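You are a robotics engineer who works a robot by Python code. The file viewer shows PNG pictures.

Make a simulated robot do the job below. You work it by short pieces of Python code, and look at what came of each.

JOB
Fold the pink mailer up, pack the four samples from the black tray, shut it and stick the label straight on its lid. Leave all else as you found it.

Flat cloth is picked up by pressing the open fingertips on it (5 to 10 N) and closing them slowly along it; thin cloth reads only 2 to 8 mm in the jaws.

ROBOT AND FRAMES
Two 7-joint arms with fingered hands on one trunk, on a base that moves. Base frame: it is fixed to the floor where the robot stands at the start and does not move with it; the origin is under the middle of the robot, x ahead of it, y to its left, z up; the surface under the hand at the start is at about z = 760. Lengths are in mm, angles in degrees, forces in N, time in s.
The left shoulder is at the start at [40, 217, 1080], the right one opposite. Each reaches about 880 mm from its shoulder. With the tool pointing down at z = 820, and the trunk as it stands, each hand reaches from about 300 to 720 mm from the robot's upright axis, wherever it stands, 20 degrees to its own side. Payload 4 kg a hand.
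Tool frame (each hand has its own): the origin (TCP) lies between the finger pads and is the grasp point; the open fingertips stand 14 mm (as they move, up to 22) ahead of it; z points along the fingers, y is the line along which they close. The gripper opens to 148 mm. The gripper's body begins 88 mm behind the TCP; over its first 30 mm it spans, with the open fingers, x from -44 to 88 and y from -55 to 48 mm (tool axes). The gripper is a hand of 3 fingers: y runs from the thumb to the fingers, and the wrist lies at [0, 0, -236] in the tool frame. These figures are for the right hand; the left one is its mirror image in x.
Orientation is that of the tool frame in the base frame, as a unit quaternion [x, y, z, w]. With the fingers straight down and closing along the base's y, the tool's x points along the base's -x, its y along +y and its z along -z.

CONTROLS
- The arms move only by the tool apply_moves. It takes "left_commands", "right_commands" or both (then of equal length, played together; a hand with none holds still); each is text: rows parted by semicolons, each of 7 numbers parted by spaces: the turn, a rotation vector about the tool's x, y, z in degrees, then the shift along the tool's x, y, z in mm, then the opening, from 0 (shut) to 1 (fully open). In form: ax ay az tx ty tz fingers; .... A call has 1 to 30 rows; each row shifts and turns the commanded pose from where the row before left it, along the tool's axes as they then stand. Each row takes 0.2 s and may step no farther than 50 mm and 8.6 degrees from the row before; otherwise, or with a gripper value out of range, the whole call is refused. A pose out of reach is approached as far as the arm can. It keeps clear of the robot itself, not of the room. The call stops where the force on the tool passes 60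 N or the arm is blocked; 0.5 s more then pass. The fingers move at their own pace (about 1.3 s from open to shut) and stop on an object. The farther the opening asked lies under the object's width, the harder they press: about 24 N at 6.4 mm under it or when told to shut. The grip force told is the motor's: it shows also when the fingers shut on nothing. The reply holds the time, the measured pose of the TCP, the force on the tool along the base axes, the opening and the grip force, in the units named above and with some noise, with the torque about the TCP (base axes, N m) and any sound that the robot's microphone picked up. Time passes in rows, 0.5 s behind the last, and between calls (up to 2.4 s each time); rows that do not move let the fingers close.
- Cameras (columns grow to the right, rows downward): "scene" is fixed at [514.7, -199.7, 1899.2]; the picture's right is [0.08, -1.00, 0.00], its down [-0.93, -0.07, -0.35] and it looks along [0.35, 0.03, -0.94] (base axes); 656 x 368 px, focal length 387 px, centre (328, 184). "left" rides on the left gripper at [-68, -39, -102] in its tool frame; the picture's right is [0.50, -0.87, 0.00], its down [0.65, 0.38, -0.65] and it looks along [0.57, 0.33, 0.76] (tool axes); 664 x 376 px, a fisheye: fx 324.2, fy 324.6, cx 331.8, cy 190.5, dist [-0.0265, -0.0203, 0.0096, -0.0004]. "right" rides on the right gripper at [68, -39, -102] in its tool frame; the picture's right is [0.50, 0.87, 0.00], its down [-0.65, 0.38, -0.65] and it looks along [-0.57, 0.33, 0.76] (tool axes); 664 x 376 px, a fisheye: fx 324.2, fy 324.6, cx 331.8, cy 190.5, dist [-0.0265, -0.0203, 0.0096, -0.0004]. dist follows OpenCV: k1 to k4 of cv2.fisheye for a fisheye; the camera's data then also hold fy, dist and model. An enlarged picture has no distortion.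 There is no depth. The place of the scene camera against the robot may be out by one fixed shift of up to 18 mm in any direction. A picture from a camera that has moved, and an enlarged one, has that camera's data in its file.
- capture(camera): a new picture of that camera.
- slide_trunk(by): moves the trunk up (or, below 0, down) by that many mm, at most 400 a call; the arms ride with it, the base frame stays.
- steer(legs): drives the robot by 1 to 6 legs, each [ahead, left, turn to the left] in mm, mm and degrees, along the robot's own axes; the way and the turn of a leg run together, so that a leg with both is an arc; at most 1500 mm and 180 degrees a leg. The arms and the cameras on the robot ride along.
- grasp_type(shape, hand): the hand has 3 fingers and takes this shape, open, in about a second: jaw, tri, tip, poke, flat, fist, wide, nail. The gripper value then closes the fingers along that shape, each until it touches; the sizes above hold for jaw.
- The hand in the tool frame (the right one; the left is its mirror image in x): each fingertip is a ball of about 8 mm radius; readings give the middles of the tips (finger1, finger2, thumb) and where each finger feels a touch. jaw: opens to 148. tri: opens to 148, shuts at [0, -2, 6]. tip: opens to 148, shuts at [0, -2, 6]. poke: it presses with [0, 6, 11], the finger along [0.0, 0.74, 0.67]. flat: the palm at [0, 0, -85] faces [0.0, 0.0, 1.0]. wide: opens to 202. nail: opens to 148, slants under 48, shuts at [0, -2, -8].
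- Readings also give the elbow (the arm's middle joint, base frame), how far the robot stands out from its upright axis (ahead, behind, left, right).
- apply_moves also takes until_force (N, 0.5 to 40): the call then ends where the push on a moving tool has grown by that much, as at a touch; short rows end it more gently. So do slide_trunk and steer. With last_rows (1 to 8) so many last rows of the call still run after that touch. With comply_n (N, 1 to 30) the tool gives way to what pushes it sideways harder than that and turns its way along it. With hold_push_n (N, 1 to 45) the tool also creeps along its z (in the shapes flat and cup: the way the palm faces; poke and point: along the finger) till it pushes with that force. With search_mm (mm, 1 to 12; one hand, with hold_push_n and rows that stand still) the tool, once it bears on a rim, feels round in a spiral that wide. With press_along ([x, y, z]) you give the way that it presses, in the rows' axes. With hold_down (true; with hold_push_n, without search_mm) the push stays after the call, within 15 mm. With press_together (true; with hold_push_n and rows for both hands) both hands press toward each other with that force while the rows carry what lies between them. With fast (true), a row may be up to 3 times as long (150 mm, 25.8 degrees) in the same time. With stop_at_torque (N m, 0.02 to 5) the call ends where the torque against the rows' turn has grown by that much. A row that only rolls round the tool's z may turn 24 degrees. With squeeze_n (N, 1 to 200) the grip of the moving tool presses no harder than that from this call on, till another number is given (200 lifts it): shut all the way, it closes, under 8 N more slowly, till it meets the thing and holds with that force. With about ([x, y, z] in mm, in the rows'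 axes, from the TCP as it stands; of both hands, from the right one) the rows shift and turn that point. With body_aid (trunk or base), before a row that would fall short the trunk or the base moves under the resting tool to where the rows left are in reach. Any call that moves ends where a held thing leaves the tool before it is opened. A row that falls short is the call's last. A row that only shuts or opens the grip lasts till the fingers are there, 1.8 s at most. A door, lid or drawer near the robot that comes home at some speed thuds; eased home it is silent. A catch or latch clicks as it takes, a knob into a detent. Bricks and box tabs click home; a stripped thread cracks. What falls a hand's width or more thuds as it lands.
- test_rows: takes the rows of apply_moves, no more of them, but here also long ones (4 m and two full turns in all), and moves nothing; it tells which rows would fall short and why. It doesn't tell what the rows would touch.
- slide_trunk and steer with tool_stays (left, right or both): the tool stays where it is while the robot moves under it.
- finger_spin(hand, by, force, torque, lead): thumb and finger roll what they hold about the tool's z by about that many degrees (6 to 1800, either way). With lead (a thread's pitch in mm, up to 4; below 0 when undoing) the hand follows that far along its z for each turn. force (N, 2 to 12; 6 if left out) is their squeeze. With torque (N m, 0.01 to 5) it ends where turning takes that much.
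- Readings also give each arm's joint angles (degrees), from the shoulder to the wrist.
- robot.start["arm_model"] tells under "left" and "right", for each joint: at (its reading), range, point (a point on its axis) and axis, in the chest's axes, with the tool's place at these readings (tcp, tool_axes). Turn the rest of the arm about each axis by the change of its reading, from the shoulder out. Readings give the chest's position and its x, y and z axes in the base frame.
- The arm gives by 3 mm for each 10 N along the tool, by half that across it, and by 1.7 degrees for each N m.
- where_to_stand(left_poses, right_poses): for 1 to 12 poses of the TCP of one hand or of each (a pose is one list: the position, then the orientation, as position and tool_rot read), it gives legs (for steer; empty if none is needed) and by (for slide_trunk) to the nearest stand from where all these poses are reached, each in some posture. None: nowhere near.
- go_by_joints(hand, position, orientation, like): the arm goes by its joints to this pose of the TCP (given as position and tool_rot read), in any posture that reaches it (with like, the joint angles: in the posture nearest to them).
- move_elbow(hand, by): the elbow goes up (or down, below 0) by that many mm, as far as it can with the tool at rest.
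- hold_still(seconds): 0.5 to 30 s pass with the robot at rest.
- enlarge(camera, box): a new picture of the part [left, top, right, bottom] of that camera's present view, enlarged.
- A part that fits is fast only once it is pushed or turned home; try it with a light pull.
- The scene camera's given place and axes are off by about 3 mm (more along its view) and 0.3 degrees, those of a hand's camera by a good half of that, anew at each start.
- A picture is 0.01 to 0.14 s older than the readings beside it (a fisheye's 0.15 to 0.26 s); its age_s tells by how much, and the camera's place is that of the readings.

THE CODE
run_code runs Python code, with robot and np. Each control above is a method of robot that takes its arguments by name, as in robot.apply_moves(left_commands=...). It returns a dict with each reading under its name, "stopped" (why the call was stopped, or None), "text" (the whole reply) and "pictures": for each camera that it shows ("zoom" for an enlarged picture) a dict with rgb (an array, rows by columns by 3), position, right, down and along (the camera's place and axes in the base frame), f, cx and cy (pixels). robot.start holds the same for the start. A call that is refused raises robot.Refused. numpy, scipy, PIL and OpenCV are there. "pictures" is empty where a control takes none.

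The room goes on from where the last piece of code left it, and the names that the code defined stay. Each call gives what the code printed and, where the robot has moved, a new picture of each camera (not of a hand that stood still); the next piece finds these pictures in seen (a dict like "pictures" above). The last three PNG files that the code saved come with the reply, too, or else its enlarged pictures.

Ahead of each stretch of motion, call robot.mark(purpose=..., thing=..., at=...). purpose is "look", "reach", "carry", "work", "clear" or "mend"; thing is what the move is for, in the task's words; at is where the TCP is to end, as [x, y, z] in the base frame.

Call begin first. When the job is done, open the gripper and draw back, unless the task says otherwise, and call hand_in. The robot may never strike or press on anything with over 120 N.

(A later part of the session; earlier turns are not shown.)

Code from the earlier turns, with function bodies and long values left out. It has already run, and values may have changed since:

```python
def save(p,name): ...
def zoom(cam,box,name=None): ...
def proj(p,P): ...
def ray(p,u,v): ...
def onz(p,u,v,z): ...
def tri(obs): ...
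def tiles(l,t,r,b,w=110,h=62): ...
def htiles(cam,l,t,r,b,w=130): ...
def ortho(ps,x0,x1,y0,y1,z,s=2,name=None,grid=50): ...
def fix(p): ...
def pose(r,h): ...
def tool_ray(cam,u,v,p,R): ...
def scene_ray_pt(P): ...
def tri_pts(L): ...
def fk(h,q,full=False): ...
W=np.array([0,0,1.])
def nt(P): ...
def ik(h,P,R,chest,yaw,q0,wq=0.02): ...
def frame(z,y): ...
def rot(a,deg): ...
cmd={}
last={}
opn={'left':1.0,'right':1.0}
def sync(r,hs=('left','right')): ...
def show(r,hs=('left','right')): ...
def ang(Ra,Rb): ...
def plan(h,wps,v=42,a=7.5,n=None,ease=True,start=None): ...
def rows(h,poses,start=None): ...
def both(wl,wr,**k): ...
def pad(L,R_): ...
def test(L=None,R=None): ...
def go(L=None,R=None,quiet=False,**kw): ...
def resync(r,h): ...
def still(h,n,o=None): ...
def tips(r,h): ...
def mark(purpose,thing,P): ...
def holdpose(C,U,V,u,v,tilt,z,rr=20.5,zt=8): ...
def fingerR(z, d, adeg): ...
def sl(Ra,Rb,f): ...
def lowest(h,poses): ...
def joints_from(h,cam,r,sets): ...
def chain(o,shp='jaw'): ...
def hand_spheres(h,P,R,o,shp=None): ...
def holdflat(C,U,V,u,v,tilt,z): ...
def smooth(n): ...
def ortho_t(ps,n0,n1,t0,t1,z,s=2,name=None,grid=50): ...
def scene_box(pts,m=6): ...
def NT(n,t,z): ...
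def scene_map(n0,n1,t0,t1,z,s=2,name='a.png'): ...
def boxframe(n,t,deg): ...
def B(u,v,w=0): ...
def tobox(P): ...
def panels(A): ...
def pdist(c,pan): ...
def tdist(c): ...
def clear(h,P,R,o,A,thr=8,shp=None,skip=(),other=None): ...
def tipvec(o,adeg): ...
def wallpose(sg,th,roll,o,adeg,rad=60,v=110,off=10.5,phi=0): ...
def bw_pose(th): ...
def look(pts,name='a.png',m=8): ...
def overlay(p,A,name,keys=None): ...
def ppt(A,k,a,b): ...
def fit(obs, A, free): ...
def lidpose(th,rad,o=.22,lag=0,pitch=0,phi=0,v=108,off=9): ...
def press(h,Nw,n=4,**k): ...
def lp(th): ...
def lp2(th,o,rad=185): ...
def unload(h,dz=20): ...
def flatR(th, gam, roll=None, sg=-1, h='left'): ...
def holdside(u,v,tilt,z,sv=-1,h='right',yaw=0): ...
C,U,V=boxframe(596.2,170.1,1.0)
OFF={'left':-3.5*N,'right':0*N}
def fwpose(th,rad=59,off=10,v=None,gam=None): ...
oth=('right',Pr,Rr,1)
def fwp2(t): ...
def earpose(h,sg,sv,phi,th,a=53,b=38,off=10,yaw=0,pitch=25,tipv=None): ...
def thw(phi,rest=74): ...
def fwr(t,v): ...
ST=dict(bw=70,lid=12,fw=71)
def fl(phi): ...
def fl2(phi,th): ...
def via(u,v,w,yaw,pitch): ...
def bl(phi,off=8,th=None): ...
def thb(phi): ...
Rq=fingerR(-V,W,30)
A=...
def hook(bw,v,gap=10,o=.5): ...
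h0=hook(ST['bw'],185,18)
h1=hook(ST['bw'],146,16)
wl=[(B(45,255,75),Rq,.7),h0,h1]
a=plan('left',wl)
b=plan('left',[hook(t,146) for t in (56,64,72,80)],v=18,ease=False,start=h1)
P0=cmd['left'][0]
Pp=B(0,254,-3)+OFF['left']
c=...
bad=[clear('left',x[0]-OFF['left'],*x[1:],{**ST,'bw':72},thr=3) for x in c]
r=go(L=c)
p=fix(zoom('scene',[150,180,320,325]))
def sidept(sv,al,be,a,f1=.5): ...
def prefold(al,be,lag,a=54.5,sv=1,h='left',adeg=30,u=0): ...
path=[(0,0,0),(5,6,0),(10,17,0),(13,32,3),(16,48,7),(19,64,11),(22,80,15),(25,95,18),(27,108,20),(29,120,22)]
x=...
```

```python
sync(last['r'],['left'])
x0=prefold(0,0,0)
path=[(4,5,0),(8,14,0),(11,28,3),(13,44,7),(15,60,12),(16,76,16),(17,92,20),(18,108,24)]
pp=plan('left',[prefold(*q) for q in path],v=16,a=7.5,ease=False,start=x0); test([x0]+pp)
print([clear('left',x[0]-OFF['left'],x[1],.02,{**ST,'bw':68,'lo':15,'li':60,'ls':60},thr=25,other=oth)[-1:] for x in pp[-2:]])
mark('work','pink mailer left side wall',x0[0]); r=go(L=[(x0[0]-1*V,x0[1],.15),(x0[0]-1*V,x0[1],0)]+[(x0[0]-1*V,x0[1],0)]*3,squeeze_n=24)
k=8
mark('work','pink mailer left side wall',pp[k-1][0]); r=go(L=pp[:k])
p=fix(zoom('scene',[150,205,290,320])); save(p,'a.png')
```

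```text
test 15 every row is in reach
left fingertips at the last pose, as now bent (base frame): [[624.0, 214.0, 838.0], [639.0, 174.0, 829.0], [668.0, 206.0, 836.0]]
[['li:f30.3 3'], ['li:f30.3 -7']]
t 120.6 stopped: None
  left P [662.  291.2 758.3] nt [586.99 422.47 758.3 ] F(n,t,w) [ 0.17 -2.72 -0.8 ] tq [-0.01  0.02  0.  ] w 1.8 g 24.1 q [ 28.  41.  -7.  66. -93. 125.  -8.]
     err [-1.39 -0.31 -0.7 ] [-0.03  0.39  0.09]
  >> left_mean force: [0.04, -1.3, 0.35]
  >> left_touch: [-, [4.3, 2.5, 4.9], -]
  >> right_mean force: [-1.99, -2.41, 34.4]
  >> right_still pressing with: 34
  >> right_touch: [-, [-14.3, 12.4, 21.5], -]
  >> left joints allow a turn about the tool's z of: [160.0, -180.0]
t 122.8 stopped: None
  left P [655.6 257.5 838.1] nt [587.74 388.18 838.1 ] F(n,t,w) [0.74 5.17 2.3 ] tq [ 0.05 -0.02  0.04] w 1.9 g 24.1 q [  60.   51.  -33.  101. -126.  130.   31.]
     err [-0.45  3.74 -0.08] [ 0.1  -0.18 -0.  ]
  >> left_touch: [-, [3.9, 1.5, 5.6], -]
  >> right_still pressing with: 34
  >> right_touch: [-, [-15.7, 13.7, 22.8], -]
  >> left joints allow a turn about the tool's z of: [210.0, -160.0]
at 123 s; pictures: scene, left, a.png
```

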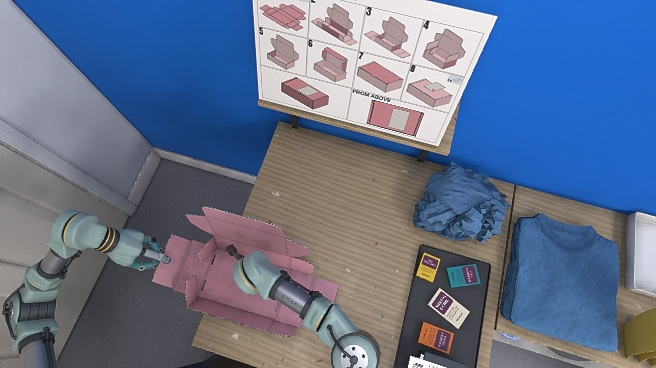

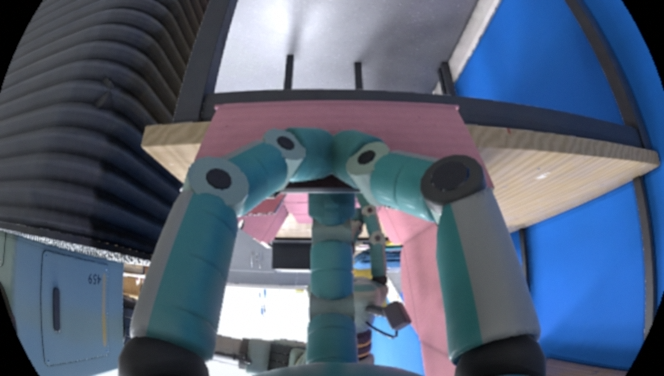

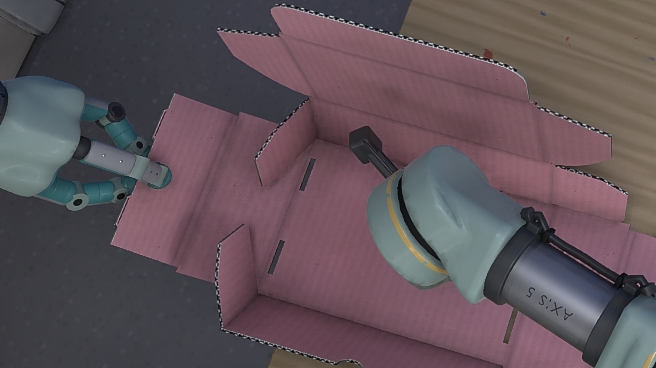

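```python
mark('work','pink mailer left side wall',pp[-1][0]); r=go(L=pp[k:])
p=fix(zoom('scene',[150,205,290,320])); save(p,'a.png'); overlay(p,{**ST,'bw':66,'lo':18,'ls':54,'li':54},'b.png',keys=('lo','ls','li','blE','flE'))
q=robot.capture(camera='right')['pictures']['right']; save(q,'c.png')
```

```text
t 124.7 stopped: None
  left P [642.8 197.4 841.8] nt [587.71 326.73 841.8 ] F(n,t,w) [1.06 5.13 2.7 ] tq [0.21 0.03 0.06] w 1.6 g 23.8 q [  97.   34.  -84.  105. -141.  141.   47.]
     err [-1.62  3.49  1.38] [ 0.47 -0.14  0.32]
  >> left_touch: [-, [4.6, 2.5, 5.5], -]
  >> right_still pressing with: 34
  >> right_touch: [[12.8, 17.6, 23.5], [-12.8, 13.0, 21.1], -]
  >> left joints allow a turn about the tool's z of: [230.0, -140.0]
at 125 s; pictures: scene, left, a.png, b.png, c.png
```

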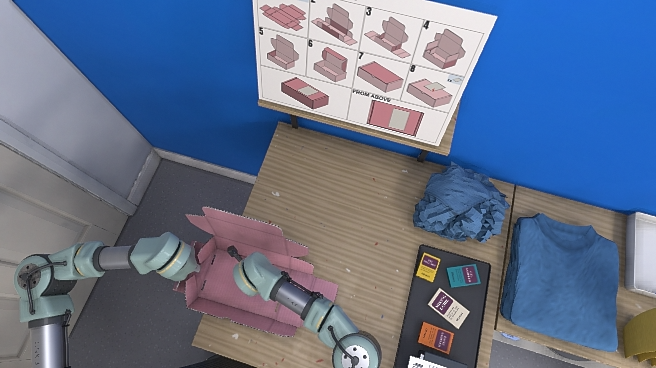

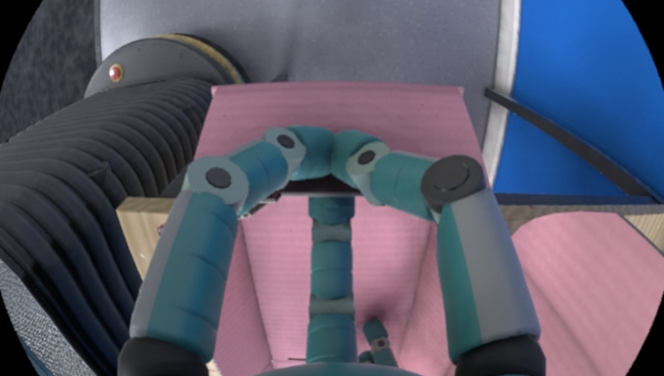

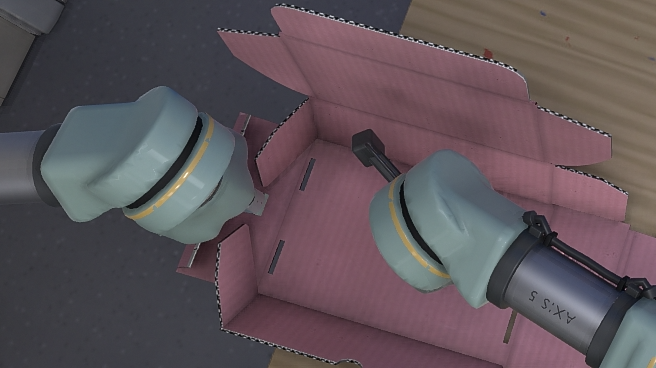

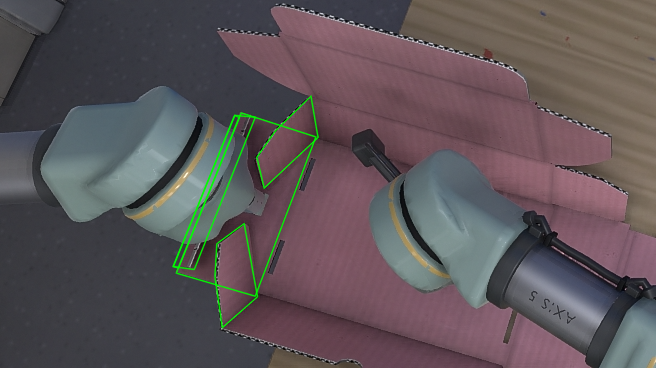

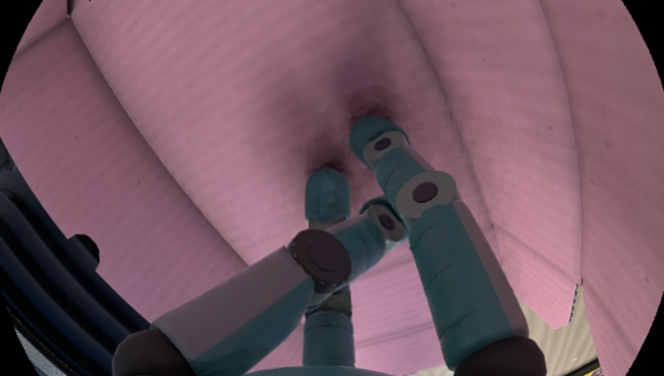

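```python
def sideR(pitch,tilt=0,sv=1,adeg=30):
    t=np.radians(pitch); z=-(sv*V*np.cos(t)+W*np.sin(t)); up=-sv*V*np.sin(t)+W*np.cos(t)
    return rot(V,-tilt)@fingerR(z,up,adeg)
resync(last['r'],'left'); P0,R0=cmd['left']
wl=[(P0+6*V+3*W,R0,.14),(B(0,180,112),sideR(92),.3),(B(0,235,122),sideR(72),.45),(B(0,278,100),sideR(52),.56)]
a=plan('left',wl,v=30); test(a)
mark('clear','pink mailer left side wall',a[-1][0]); r=go(L=a)
p=fix(zoom('scene',[150,205,290,320])); save(p,'a.png'); overlay(p,{**ST,'bw':66,'lo':10,'ls':25,'li':25},'b.png',keys=('lo','ls','li','blE','flE'))
overlay(seen['left'] if False else robot.capture(camera='left')['pictures']['left'],{**ST,'bw':66,'lo':10,'ls':25,'li':25},'c.png',keys=('lo','ls','li'))
```

```text
test 9 every row is in reach
left fingertips at the last pose, as now bent (base frame): [[669.0, 317.0, 852.0], [671.0, 304.0, 860.0], [678.0, 314.0, 853.0]]
t 127.1 stopped: None
  left P [672.6 314.5 860.6] nt [592.51 447.47 860.6 ] F(n,t,w) [ 0.72 -0.97  0.3 ] tq [-0.01  0.01  0.  ] w 82.1 g 0.1 q [ 75.  65. -58.  90. -98. 111.  23.]
     err [ 1.02 -0.82 -0.4 ] [-0.73  0.06 -0.43]
  >> right_still pressing with: 34
  >> right_touch: [-, [-14.5, 12.8, 22.4], -]
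  >> left joints allow a turn about the tool's z of: [190.0, -150.0]
at 127 s; pictures: scene, left, a.png, b.png, c.png
```

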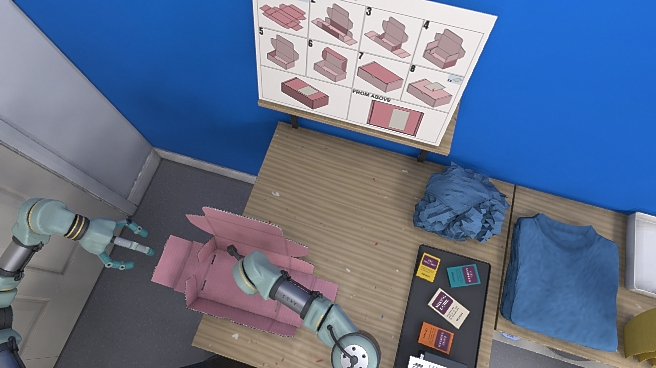

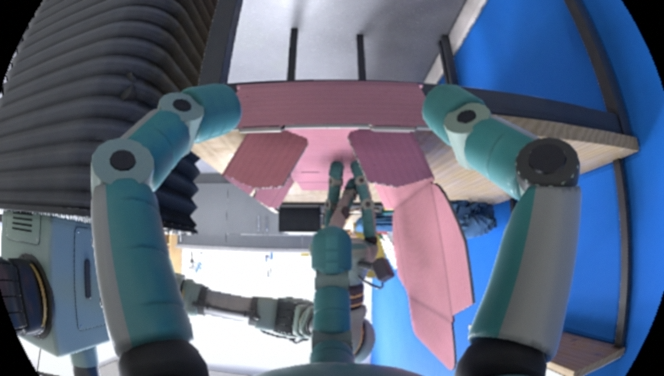

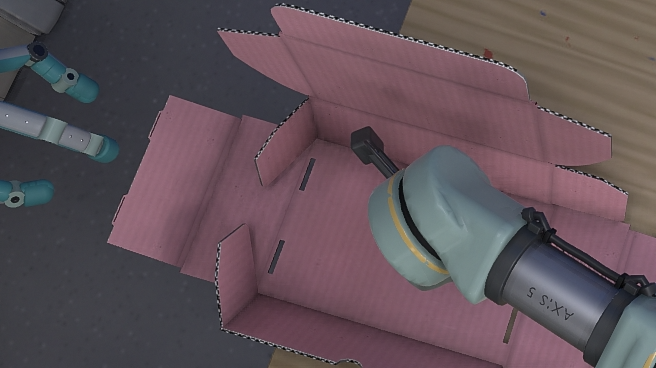

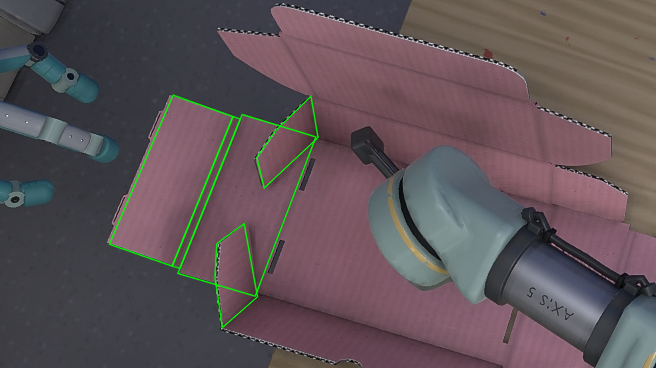

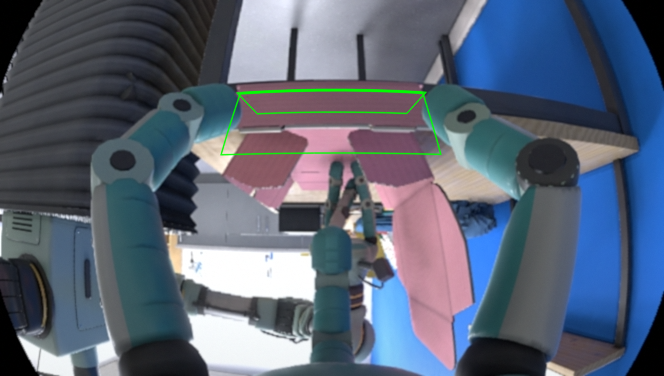

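```python
lc=dict(robot.capture(camera='left')['pictures']['left']); lc['position']=np.asarray(lc['position'])-OFF['left']
A=fit([(lc,(330,128),'li',(68,-60),(68,60)),(lc,(330,82),'lo',(70,-60),(70,60)),(p,(168,96),'li',(68,66)),(p,(108,243),'li',(68,-66)),(p,(243,116),'lo',(70,73.5)),(p,(181,273),'lo',(70,-73.5))],{**ST,'lo':3,'ls':25,'li':25},['lo','li'])
ST.update(bw=66,blE=70,lo=A['lo'],ls=A['ls'],li=A['li'])
def push_pose(al,be,pitch,o,a=50,off=9.5,tilt=0,sv=1,h='left',adeg=30,u=0,dv=0):
    pt,d,n=sidept(sv,al,be,a); T=pt-off*n+u*U+dv*sv*V
    R=sideR(pitch,tilt,sv,adeg); return T-R@tipvec(o,adeg)+OFF[h],R,o
def roll_pose(be,zo,a=50,vo=129.5,tilt=0,sv=1,h='left',adeg=30,u=0,off=9.5):
    pt,d,n=sidept(sv,90,be,a); T=tobox(pt-off*n); dv=vo-sv*T[1]; dz=T[2]-zo
    o=(np.hypot(dv,dz)/1.5-8)/74
    return push_pose(90,be,90-np.degrees(np.arctan2(dz,dv)),o,a,off,tilt,sv,h,adeg,u)
b0=ST['ls']+ST['li']
seq=[((ST['lo'],b0),push_pose(ST['lo'],b0,28,.56,off=15))]
for al,be,pi in [(10,b0+3,29),(22,b0+6,31),(35,b0+8,34),(48,b0+9,37),(61,b0+10,40),(74,b0+11,42),(85,b0+13,44)]: seq.append(((al,be),push_pose(al,be,pi,.56,tilt=al/90*10)))
for be,zo,a_ in [(70,56,50),(85,53,50),(100,50,50),(115,47,49),(130,43,47),(145,40,44),(160,37,41),(172,35,39)]: seq.append(((90,be),roll_pose(be,zo,a_,tilt=12)))
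Pr,Rr=pose(last['r'],'right'); ctr=tips(last['r'],'right')[1]
Rr2=rot(V,-13)@Rr; Pr2=ctr+rot(V,-13)@(Pr-ctr)-2*U
for (al,be),x in seq:
    up=be>100; Ax={**ST,'lo':al,'ls':be/2,'li':be/2,'flE':max(68,al),'blE':max(70,al)}
    if up: Ax.update(bw=88,fw=88)
    print(round(al),round(be),tobox(x[0]),round(x[2],2),clear('left',x[0]-OFF['left'],*x[1:],Ax,thr=6,skip=('tip30',),other=('right',Pr2,Rr2,1)))
print(clear('right',Pr2,Rr2,1,{**ST,'bw':90,'fw':90,'lo':90,'ls':45,'li':45},thr=15))
```

```text
{'lo': np.float64(3.4), 'li': np.float64(24.6)} res [ 0.   0.4  1.5 -0.4 -1.4 -0.1  0.5 -0.4 -1.2  0.5]
3 50 [ -3.5  263.2   -2.53] 0.56 []
10 53 [ -2.72 251.79  16.  ] 0.56 ['li:f30.3 1']
22 56 [ -1.82 236.59  39.12] 0.56 ['li:f30.3 2']
35 58 [ -0.95 216.82  59.27] 0.56 ['li:f30.3 3']
48 59 [ -0.17 194.29  73.76] 0.56 ['li:f30.3 3']
61 60 [  0.52 169.48  82.31] 0.56 ['li:f30.3 4']
74 61 [  1.18 143.31  83.94] 0.56 ['li:f30.3 4']
85 63 [  1.65 121.08  79.84] 0.56 ['lo:tip270 3', 'ls:tip270 3', 'li:f30.3 4']
90 70 [  1.85 112.92  76.61] 0.58 ['lo:tip150 4', 'ls:tip270 5', 'li:f30.3 4']
90 85 [  0.39 110.17  70.68] 0.57 ['lo:tip270 4', 'ls:tip270 6', 'li:f30.3 4']
90 100 [ -1.18 108.53  64.27] 0.56 ['lo:tip150 4', 'li:f30.3 4']
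90 115 [ -2.69 108.4   57.84] 0.51 ['lo:tip150 4', 'li:f30.3 4']
90 130 [ -3.77 109.76  51.27] 0.45 ['lo:tip150 4', 'li:f30.3 4']
90 145 [ -4.54 112.17  46.39] 0.37 ['lo:tip150 4', 'li:f30.3 4']
90 160 [ -4.89 115.13  42.5 ] 0.28 ['lo:tip150 4', 'li:f30.3 3']
90 172 [ -5.   117.64  40.23] 0.21 ['lo:tip270 4', 'li:f30.3 3']
['floor:tip150 2', 'lid:cam 6', 'tuck:wrist 11', 'table:tip150 4']
at 127 s; pictures: none, as the robot has not moved
```

```python
resync(last['r'],'right'); Pc,Rc=cmd['right']
ctr=tips(last['r'],'right')[1]+(Pc-pose(last['r'],'right')[0])
ps=[(ctr+rot(V,-13*s)@(Pc-ctr)-2*s*U,rot(V,-13*s)@Rc,1) for s in (.25,.6,.9,1)]
mark('work','pink mailer floor',ps[-1][0]); r=go(R=ps,hold_push_n=34,press_along=list(np.round((rot(V,-8)@Rc).T@(-W),3)),hold_down=True)
print([tobox(x) for x in tips(r,'right')])
sync(r,['left'])
x0=seq[0][1]
a=plan('left',[(B(-2,308,50),sideR(40),.56),(B(-3,292,5),sideR(30),.56),x0],v=36)
print([clear('left',x[0]-OFF['left'],*x[1:],ST,thr=4) for x in a])
b=plan('left',[x for _,x in seq[1:8]],v=22,ease=False,start=x0); test(a+b+[x for _,x in seq[8:]])
```

```text
t 128.5 stopped: None
  right P [617.6   7.7 789.4] nt [602.5  135.94 789.4 ] F(n,t,w) [-5.73 -6.23 35.9 ] tq [-0.47  0.38 -0.01] w 142.3 g 0.2 q [ 101.   19. -100.  108. -119.   84.  -56.]
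     err [-2.83 -0.35 10.07] [ 0.2  -0.02  0.13]
  >> right_still pressing with: 34
  >> right_touch: [-, [-16.5, 5.9, 22.5], -]
  >> right joints allow a turn about the tool's z of: [260.0, -120.0]
[array([ 24.78, -36.15,  17.22]), array([  4.21, -44.32,  10.68]), array([ 20.96, -65.11,  38.38])]
[[], [], [], [], []]
test 22 every row is in reach
left fingertips at the last pose, as now bent (base frame): [[602.0, 193.0, 786.0], [628.0, 112.0, 790.0], [683.0, 177.0, 802.0]]
at 128 s; pictures: scene, right
```

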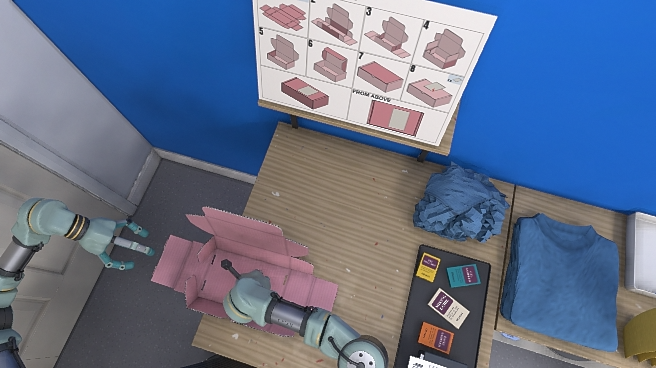

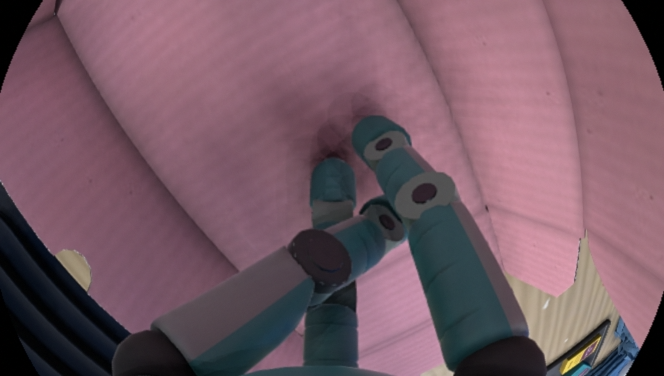

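```python
Pr,Rr=pose(last['r'],'right'); oth=('right',Pr,Rr,1)
for (al,be),x in seq[6:]: print(round(al),round(be),[c for c in clear('left',x[0]-OFF['left'],*x[1:],ST,thr=40,other=oth) if c.startswith('hand')])
mark('reach','pink mailer left side wall',x0[0]); r=go(L=a,quiet=True)
mark('work','pink mailer left side wall',b[-1][0]); r=go(L=b); print([tobox(x) for x in tips(r,'left')])
p=fix(zoom('scene',[150,205,290,320])); save(p,'a.png'); overlay(p,{**ST,'lo':85,'ls':31,'li':31,'flE':85,'blE':85},'b.png',keys=('lo','ls','li','blE','flE','floor'))
```

```text
74 61 []
85 63 []
90 70 []
90 85 []
90 100 ['hand:f30.1 36']
90 115 ['hand:f30.1 38']
90 130 []
90 145 []
90 160 []
90 172 []
t 133.3 stopped: None
  left P [644.4 161.8 840.3] nt [596.68 292.24 840.3 ] F(n,t,w) [0.14 1.77 1.  ] tq [ 0.11  0.05 -0.02] w 82.3 g 0.0 q [ 67.  56. -55. 109. -96.  82.  51.]
     err [ 1.14  0.83 -0.54] [ 0.48  0.38 -0.21]
  >> left_touch: [[-45.1, 21.3, 14.0], -, -]
  >> right_still pressing with: 34
  >> right_touch: [-, [-18.3, 3.8, 22.7], -]
  >> left joints allow a turn about the tool's z of: [220.0, -120.0]
[array([-34.71, 134.74,  51.71]), array([ -3.6 ,  83.43, 110.4 ]), array([ 47.86, 135.39,  64.54])]
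at 133 s; pictures: scene, left, a.png, b.png
```

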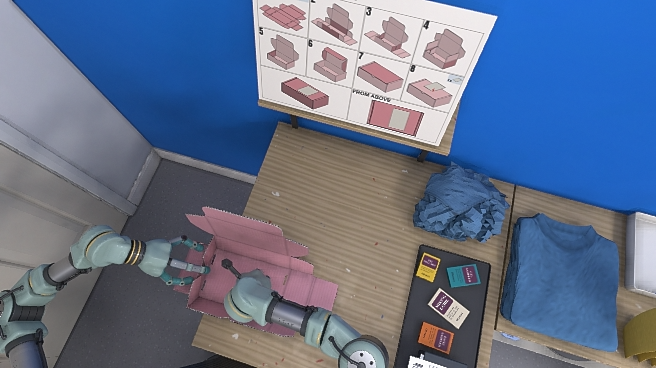

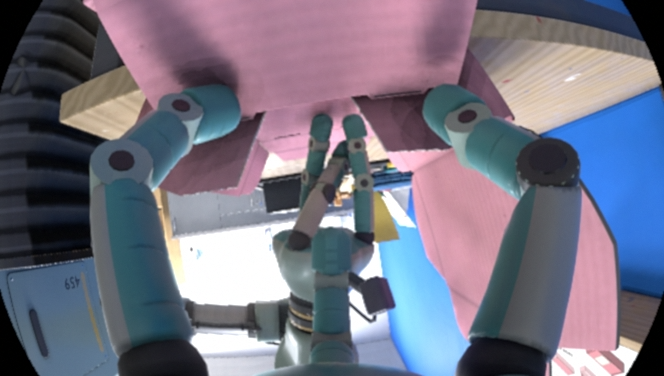

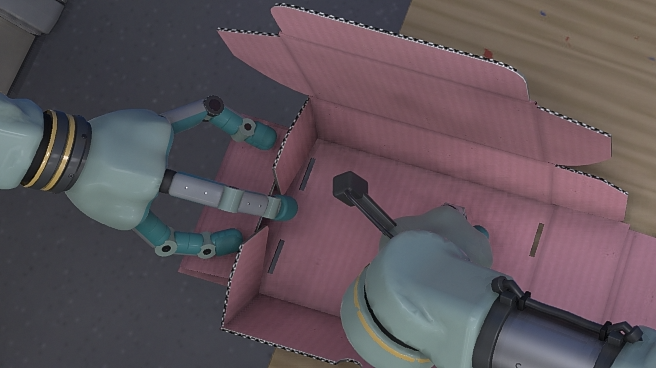

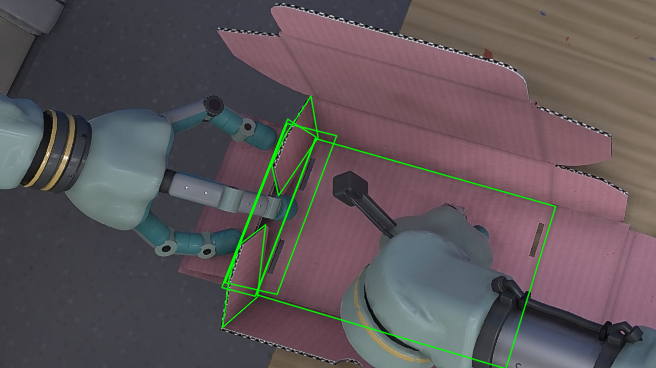

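```python
p=fix(zoom('scene',[165,235,235,305])); save(p,'a.png'); overlay(p,{**ST,'lo':10,'ls':72,'li':72,'flE':85,'blE':85},'b.png',keys=('lo','ls','li','blE','flE'))
lc=dict(robot.capture(camera='left')['pictures']['left']); lc['position']=np.asarray(lc['position'])-OFF['left']
overlay(lc,{**ST,'lo':10,'ls':72,'li':72,'flE':85,'blE':85},'c.png',keys=('lo','ls','li','blE','flE'))
```

```text
at 133 s; pictures: a.png, b.png, c.png
```

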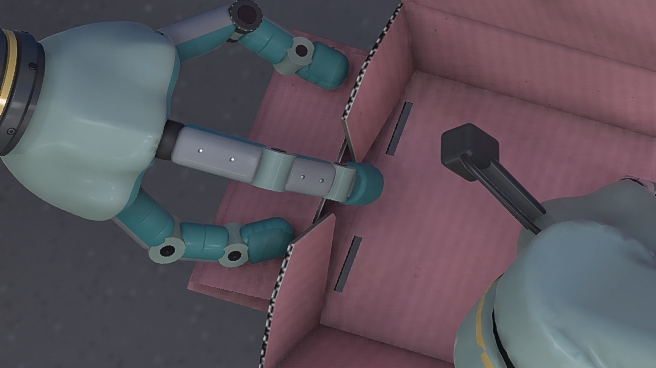

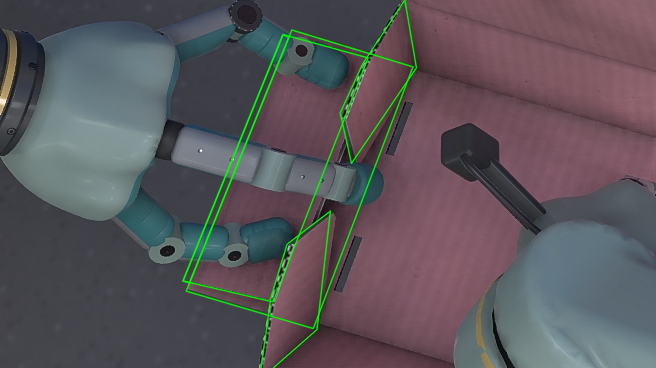

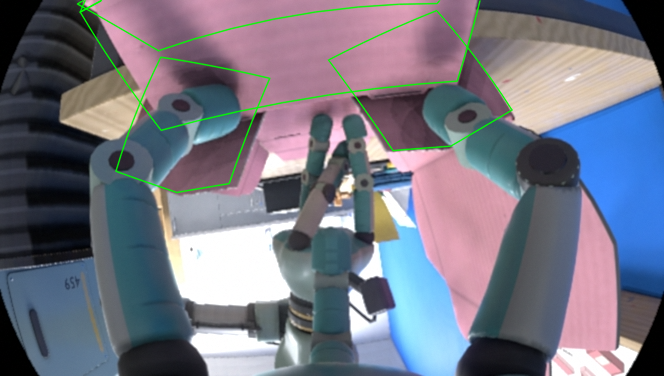

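```python
sync(last['r'],['left']); P0,R0=cmd['left']
wl=[(P0+40*V+8*W,sideR(38,8),.56),(B(0,225,80),sideR(24,4),.58),(B(0,258,62),sideR(10,0),.6)]
a=plan('left',wl,v=34); test(a)
mark('mend','pink mailer left side wall',a[-1][0]); r=go(L=a)
p=fix(zoom('scene',[150,205,290,320])); save(p,'a.png'); overlay(p,{**ST,'lo':4,'ls':40,'li':40},'b.png',keys=('lo','ls','li','blE','flE','floor'))
lc=dict(robot.capture(camera='left')['pictures']['left']); lc['position']=np.asarray(lc['position'])-OFF['left']
overlay(lc,{**ST,'lo':4,'ls':40,'li':40},'c.png',keys=('lo','ls','li'))
```

```text
test 7 every row is in reach
left fingertips at the last pose, as now bent (base frame): [[626.0, 302.0, 795.0], [664.0, 282.0, 868.0], [708.0, 287.0, 795.0]]
t 136.1 stopped: None
  left P [665.9 294.5 821.1] nt [590.12 426.51 821.1 ] F(n,t,w) [ 0.14 -0.17 -1.  ] tq [0.03 0.02 0.01] w 87.3 g 0.2 q [ 46.  62. -45.  76. -60.  99.   0.]
     err [-1.87 -1.19 -1.9 ] [-0.27  0.08  0.35]
  >> right_still pressing with: 34
  >> right_touch: [-, [-17.4, 4.7, 22.2], -]
  >> left joints allow a turn about the tool's z of: [170.0, -180.0]
at 136 s; pictures: scene, left, a.png, b.png, c.png
```

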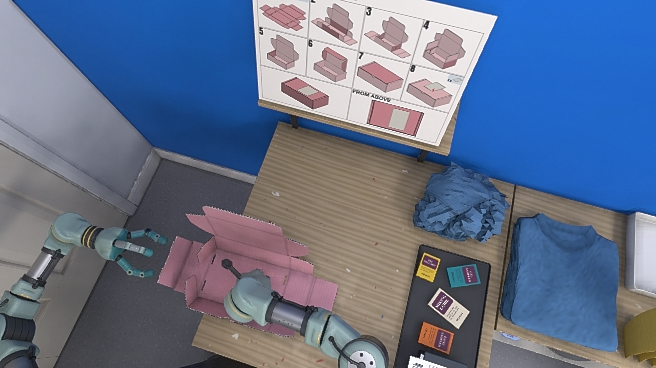

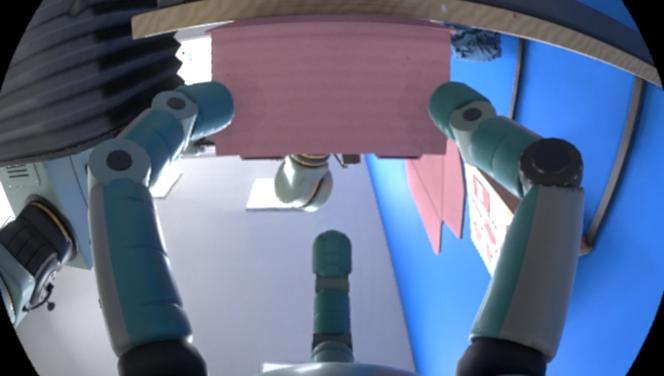

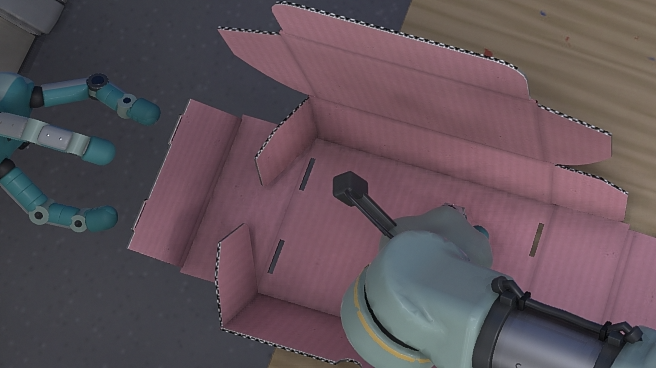

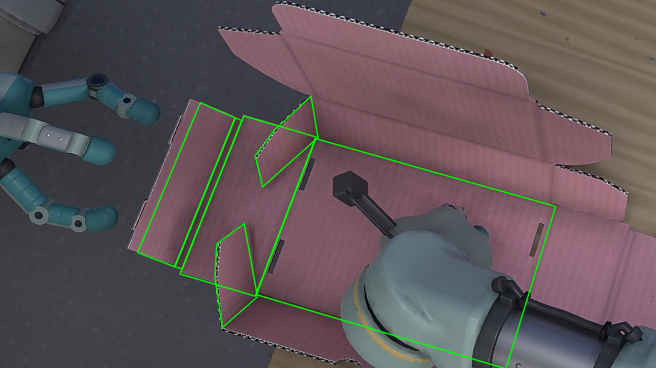

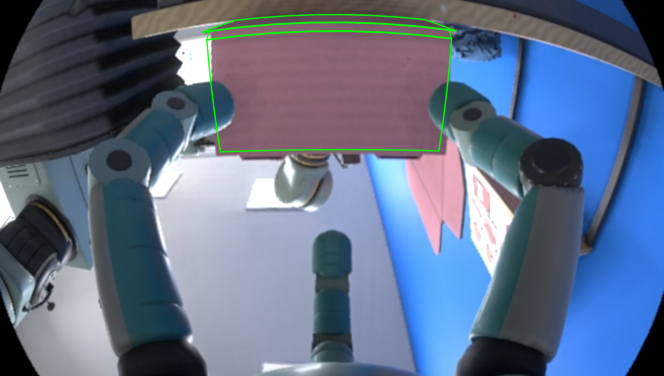

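```python
ST.update(lo=3,ls=37,li=37)
def lift_pose(al,pitch,o,b=58,off=10,tilt=0,sv=1,h='left',adeg=30,u=0):
    dirv=lambda t: sv*V*np.cos(np.radians(t))+W*np.sin(np.radians(t))
    F=B(u,sv*116.5)+b*dirv(al)-off*dirv(al+90)
    R=sideR(pitch,tilt,sv,adeg); mid=-0.5*tipvec(o,adeg); mid[2]=6
    return F-R@mid+OFF[h],R,o
seq1=[(al,lift_pose(al,pi,.86)) for al,pi in [(2,-2),(12,3),(24,9),(36,15),(48,22),(60,30),(72,39),(82,47),(88,52)]]
x0=lift_pose(-6,-2,.86)
for al,x in seq1: print(al,tobox(x[0]),clear('left',x[0]-OFF['left'],*x[1:],{**ST,'lo':al,'flE':max(68,al),'blE':max(70,al)},thr=12,skip=('tip150','tip270','f150.3','f270.3'),other=oth))
sync(last['r'],['left'])
a=plan('left',[(B(-3,232,30),sideR(2),.8),(x0[0]+18*V,x0[1],.86),x0],v=34)
print([clear('left',x[0]-OFF['left'],*x[1:],ST,thr=5) for x in a])
b=plan('left',[x for _,x in seq1],v=20,ease=False,start=x0); test(a+b)
```

```text
2 [ -3.5  182.12  27.62] ['lo:f270.2 5', 'ls:f270.2 5', 'li:f270.2 5']
12 [ -3.5  179.49  38.36] ['lo:f150.2 7', 'ls:f150.2 7', 'li:f150.2 7']
24 [ -3.5  173.94  50.77] ['lo:f150.2 8', 'ls:f150.2 8', 'li:f150.2 10']
36 [ -3.5  165.89  62.15] ['lo:f150.2 10', 'ls:f150.2 10', 'li:f30.3 10']
48 [ -3.5  154.95  71.87] ['lo:f150.2 11', 'ls:f150.2 11', 'li:tip30 11']
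60 [ -3.5  141.51  79.25] []
72 [ -3.5  126.12  83.68] []
82 [ -3.5  112.43  84.86] []
88 [ -3.5  104.05  84.4 ] []
[[], [], ['li:f30.3 5'], ['li:f30.2 2']]
test 12 every row is in reach
left fingertips at the last pose, as now bent (base frame): [[595.0, 172.0, 823.0], [627.0, 103.0, 872.0], [683.0, 155.0, 824.0]]
at 136 s; pictures: scene
```

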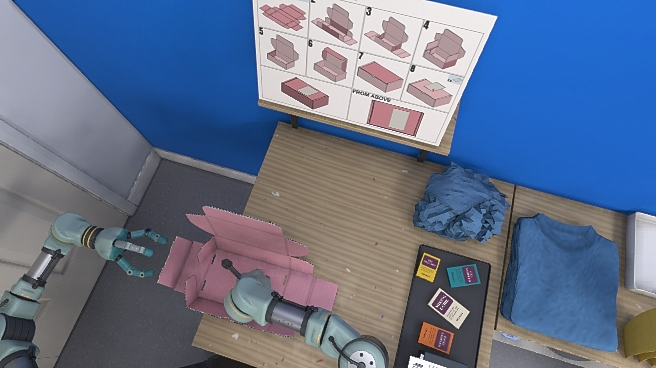

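```python
x0=lift_pose(-2,-1,.92)
a=plan('left',[(B(-3,240,36),sideR(2),.88),(x0[0]+20*V,x0[1],.92),x0],v=30)
print([clear('left',x[0]-OFF['left'],*x[1:],ST,thr=6) for x in a])
b=plan('left',[x for _,x in seq1],v=18,ease=False,start=x0)
mark('reach','pink mailer left side wall',x0[0]); r=go(L=a,quiet=True)
mark('work','pink mailer left side wall',b[-1][0]); r=go(L=b); print([tobox(x) for x in tips(r,'left')])
p=fix(zoom('scene',[150,205,290,320])); save(p,'a.png'); overlay(p,{**ST,'lo':88,'flE':88,'blE':88},'b.png',keys=('lo','ls','li','blE','flE','floor'))
```

```text
[[], [], [], [], ['lo:f150.3 5', 'ls:f150.3 5']]
t 139.9 stopped: None
  left P [636.  147.7 847.3] nt [591.39 276.7  847.3 ] F(n,t,w) [-0.28  1.78 -0.3 ] tq [0.09 0.02 0.11] w 111.2 g 0.0 q [ 78.  51. -65. 106. -98.  91.  58.]
     err [1.04 2.47 1.9 ] [ 0.27 -0.27  0.17]
  >> left_touch: [-, -, [4.9, -58.9, 10.7]]
  >> right_still pressing with: 34
  >> right_touch: [-, [-17.0, 3.5, 22.4], -]
  >> left joints allow a turn about the tool's z of: [230.0, -150.0]
[array([-59.36, 128.61,  59.79]), array([ -4.2 ,  50.87, 120.68]), array([ 50.58, 126.84,  62.45])]
at 140 s; pictures: scene, left, a.png, b.png
```

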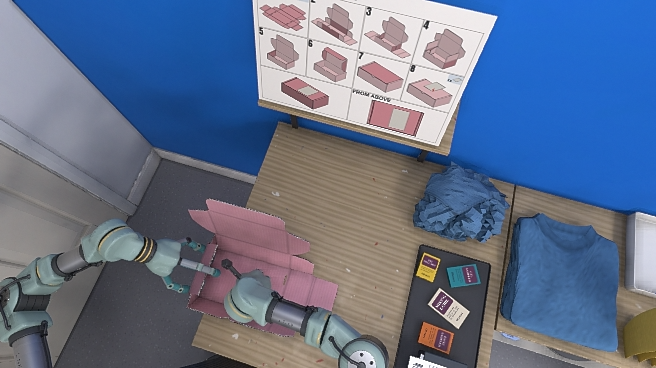

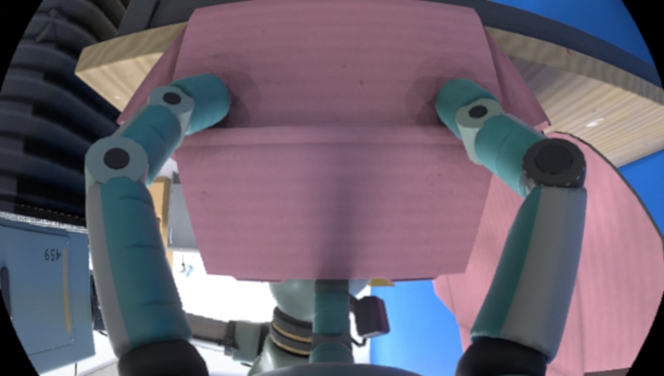

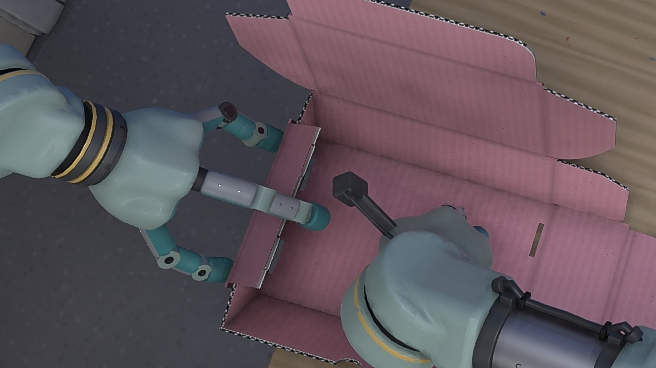

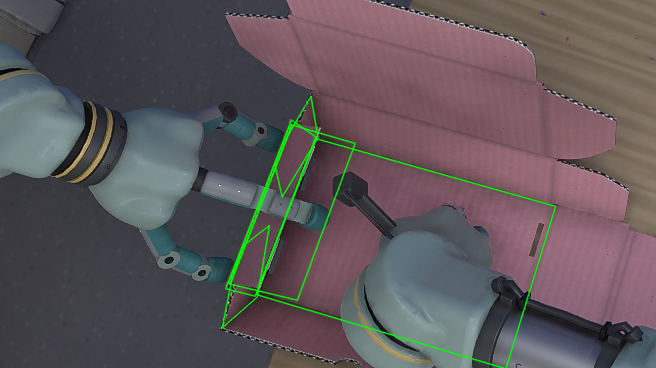

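```python
p=fix(zoom('scene',[172,232,242,312])); save(p,'a.png')
lc=dict(robot.capture(camera='left')['pictures']['left']); lc['position']=np.asarray(lc['position'])-OFF['left']
z=zoom('left',[130,0,560,376]); save(z,'b.png')
rc=robot.capture(camera='right')['pictures']['right']; save(rc,'c.png')
```

```text
at 140 s; pictures: a.png, b.png, c.png
```

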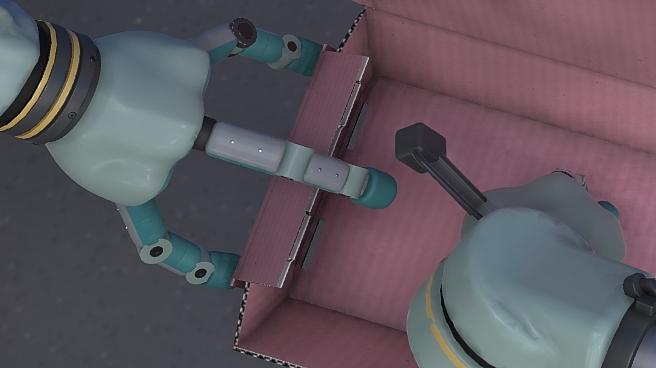

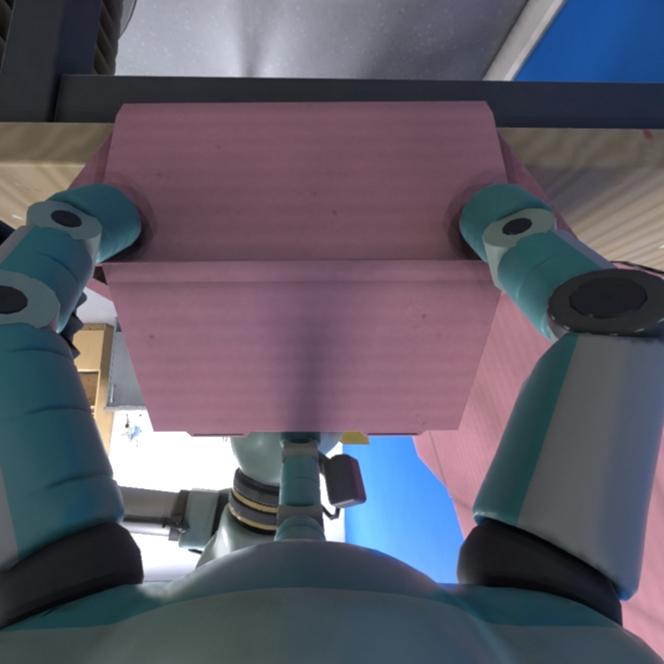

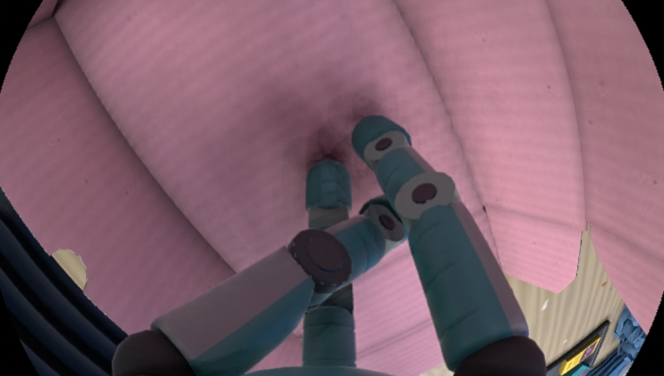

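```python
zl=dict(z); zl['position']=np.asarray(z['position'])-OFF['left']
obs=[(p,(367,57),'li',(68,66)),(p,(279,287),'li',(68,-66)),(p,(324,46),'lo',(70,73.5)),(p,(232,286),'lo',(70,-73.5)),
     (zl,(153,431),'li',(68,-66)),(zl,(458,430),'li',(68,66)),(zl,(102,264),'lo',(70,-73.5)),(zl,(300,280),'ls',(7,-60),(7,60)),(zl,(300,102),'lo',(0,-60),(0,60))]
A=fit(obs,{**ST,'lo':88,'ls':20,'li':25},['lo','ls','li'])
A=fit([(p,(235,348),'fw',(70,113.5)),(p,(365,9),'blE',(0,67))],A,['fw','bw'])
ST.update(A); ST.update(flE=88,blE=88)
print(tobox(ppt(ST,'li',68,0)))
x=(*pose(last['r'],'left'),.86); print(clear('left',x[0]-OFF['left'],*x[1:],ST,thr=25,other=oth))
```

```text
{'lo': np.float64(87.2), 'ls': np.float64(-10.9), 'li': np.float64(53.7)} res [  0.2   0.5  -0.    1.2   9.1   1.5   6.7   3.7  -5.1   0.1  -4.4   0.3 -14.8  -0.6   0.3   1.4]
{'fw': np.float64(62.4), 'bw': np.float64(63.0)} res [-2.1 -0.4  0.2  0.1]
[  0.    77.93 128.81]
['flE:tip150 7', 'blE:tip270 8', 'lo:tip150 3', 'ls:f150.3 6', 'li:f150.3 8', 'hand:f30.3 19']
at 140 s; pictures: none, as the robot has not moved
```

```python
sync(last['r'],['left'])
ps=[lift_pose(89,pi,o) for pi,o in ((52,.93),(50,.95),(45,.95))]
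test(ps)
mark('work','pink mailer left inner wall',ps[-1][0]); r=go(L=ps); print(r['left_fingertips'],[tobox(x) for x in tips(r,'left')])
```

```text
test 3 every row is in reach
left fingertips at the last pose, as now bent (base frame): [[578.0, 179.0, 818.0], [624.0, 91.0, 895.0], [701.0, 154.0, 818.0]]
t 141.6 stopped: None
  left P [633.9 144.8 849.6] nt [589.94 273.43 849.6 ] F(n,t,w) [-0.01  3.88  0.7 ] tq [ 0.12 -0.   -0.01] w 143.8 g 5.2 q [ 73.  53. -61. 106. -92.  86.  56.]
     err [-1.07 -0.51 -1.14] [-0.16 -0.05  0.07]
  >> left_touch: [[-66.0, 43.8, 10.3], -, [3.5, -78.7, 10.0]]
  >> right_still pressing with: 34
  >> right_touch: [-, [-16.6, 3.5, 22.0], -]
  >> left joints allow a turn about the tool's z of: [220.0, -110.0]
[[-69.9, 39.8, 5.9], [66.1, 38.0, 7.2], [0.6, -80.0, 5.8]] [array([-73.86, 127.81,  55.54]), array([ -4.3 ,  44.55, 137.58]), array([ 65.14, 127.24,  56.61])]
at 142 s; pictures: scene, left
```

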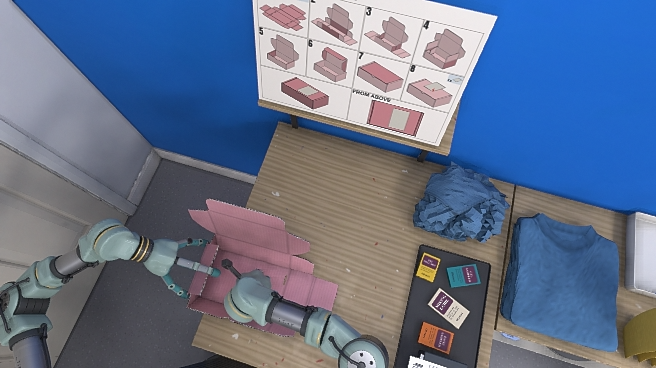

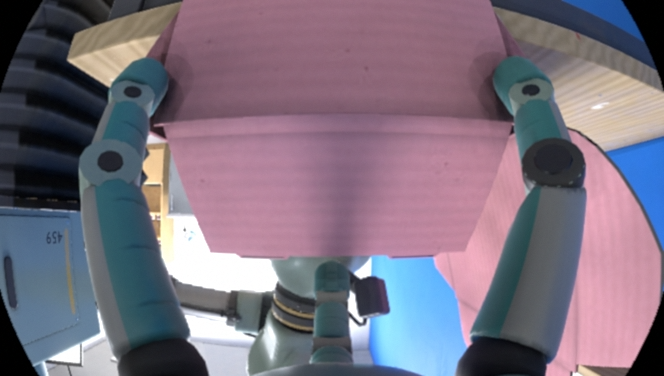

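```python
def o_of(span): return (span/1.5-8)/74
pre=[lift_pose(89,pi,o,b=57) for pi,o in ((37,.92),(29,.9),(22,.85),(20,.72),(25,.64),(31,.61))]
rl=[roll_pose(be,zo,a_,vo=128,tilt=ti) for be,zo,a_,ti in [(52,56,52,1),(64,55,52,2),(76,54,52,3),(88,53,52,4),(100,51,52,5)]]
for x in pre: print(tobox(x[0]),clear('left',x[0]-OFF['left'],*x[1:],ST,thr=14,skip=('tip150','tip270','f150.3','f270.3'),other=oth))
for x in rl: print(tobox(x[0]),round(x[2],2),[c for c in clear('left',x[0]-OFF['left'],*x[1:],ST,thr=30,other=oth) if 'hand' in c])
sync(last['r'],['left'])
a=plan('left',pre+rl,v=16,a=7.5,ease=False); test(a)
mark('work','pink mailer left inner wall',a[-1][0]); r=go(L=a); print([tobox(x) for x in tips(r,'left')])
p=fix(zoom('scene',[165,205,265,315])); save(p,'a.png')
```

```text
[ -3.5  109.45  90.81] ['ls:f150.2 14', 'li:f150.2 14']
[ -3.5  114.72  92.35] []
[ -3.5  119.84  91.93] []
[ -3.5  122.71  87.66] []
[ -3.5  121.29  84.44] ['li:tip30 4']
[ -3.5  119.01  82.68] ['li:tip30 -5']
[ -2.87 116.11  79.77] 0.59 []
[ -2.44 112.83  76.89] 0.59 []
[ -2.25 110.1   73.44] 0.59 []
[ -2.32 108.04  69.54] 0.57 []
[ -2.61 106.76  64.66] 0.56 []
test 11 every row is in reach
left fingertips at the last pose, as now bent (base frame): [[586.0, 190.0, 799.0], [623.0, 86.0, 836.0], [705.0, 166.0, 810.0]]
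t 143.9 stopped: stopped in row 6 (left hand): the held thing left the tool; the commanded pose is now the measured one
  left P [639.4 164.6 846.8] nt [591.21 293.94 846.8 ] F(n,t,w) [ 0.77  1.19 -0.3 ] tq [ 0.07  0.01 -0.08] w 90.6 g 0.1 q [ 56.  57. -50.  99. -71.  77.  36.]
     err [ 3.05 16.88 21.14] [-46.87  14.5   -2.47]
  >> left_touch: [[-46.2, 31.0, 14.0], -, -]
  >> right_still pressing with: 34
  >> right_touch: [-, [-18.0, 3.8, 23.1], -]
  >> left joints allow a turn about the tool's z of: [210.0, -140.0]
  >> stopped in row 6 (left hand): the held thing left the tool; the commanded pose is now the measured one
[array([-49.12, 130.92,  60.08]), array([ -2.9 ,  99.51, 131.29]), array([ 44.71, 127.77,  57.86])]
at 144 s; pictures: scene, left, a.png
```

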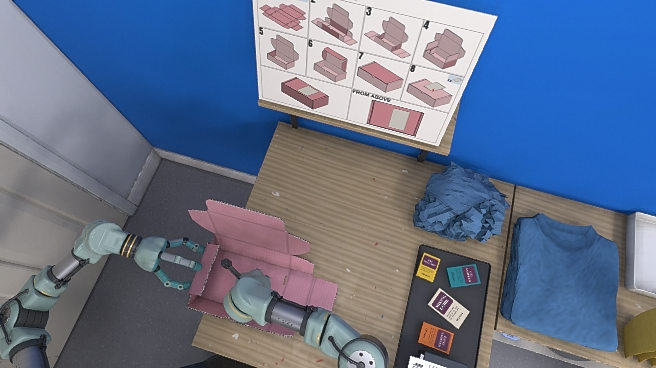

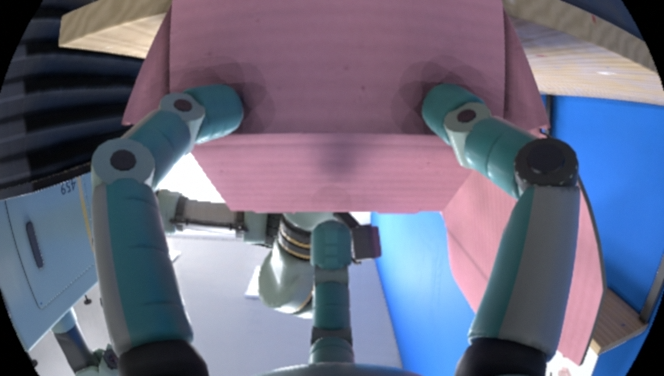

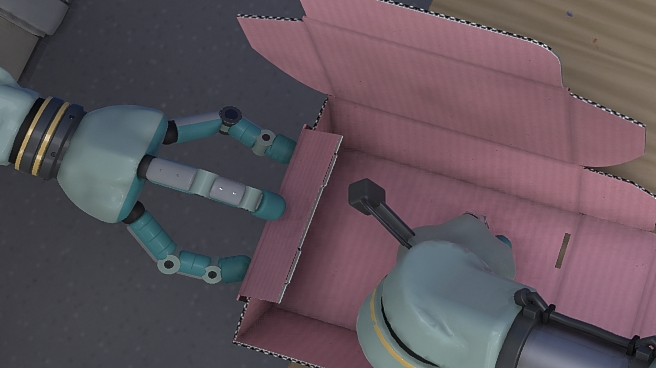

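```python
sync(last['r'],['left']); opn['left']=.62
a=plan('left',pre[-1:]+rl,v=14,a=7,ease=False)
mark('work','pink mailer left inner wall',a[-1][0]); r=go(L=a); print([tobox(x) for x in tips(r,'left')])
p=fix(zoom('scene',[165,205,265,315])); save(p,'a.png')
```

```text
t 145.4 stopped: stopped in row 5 (left hand): the held thing left the tool; the commanded pose is now the measured one
  left P [638.3 156.  839. ] nt [591.92 285.3  839.  ] F(n,t,w) [-0.9   1.85  0.4 ] tq [-0.02  0.04  0.12] w 92.1 g 0.1 q [ 68.  56. -58. 105. -87.  81.  50.]
     err [ 1.95  8.28 13.34] [-30.6   10.11  -1.5 ]
  >> left_touch: [-, -, [5.1, -53.8, 12.5]]
  >> right_still pressing with: 34
  >> right_touch: [-, [-19.4, 5.0, 23.2], -]
  >> left joints allow a turn about the tool's z of: [220.0, -120.0]
  >> stopped in row 5 (left hand): the held thing left the tool; the commanded pose is now the measured one
[array([-52.67, 128.45,  51.16]), array([ -2.56,  75.3 , 117.27]), array([ 43.28, 127.91,  55.58])]
at 145 s; pictures: scene, left, a.png
```

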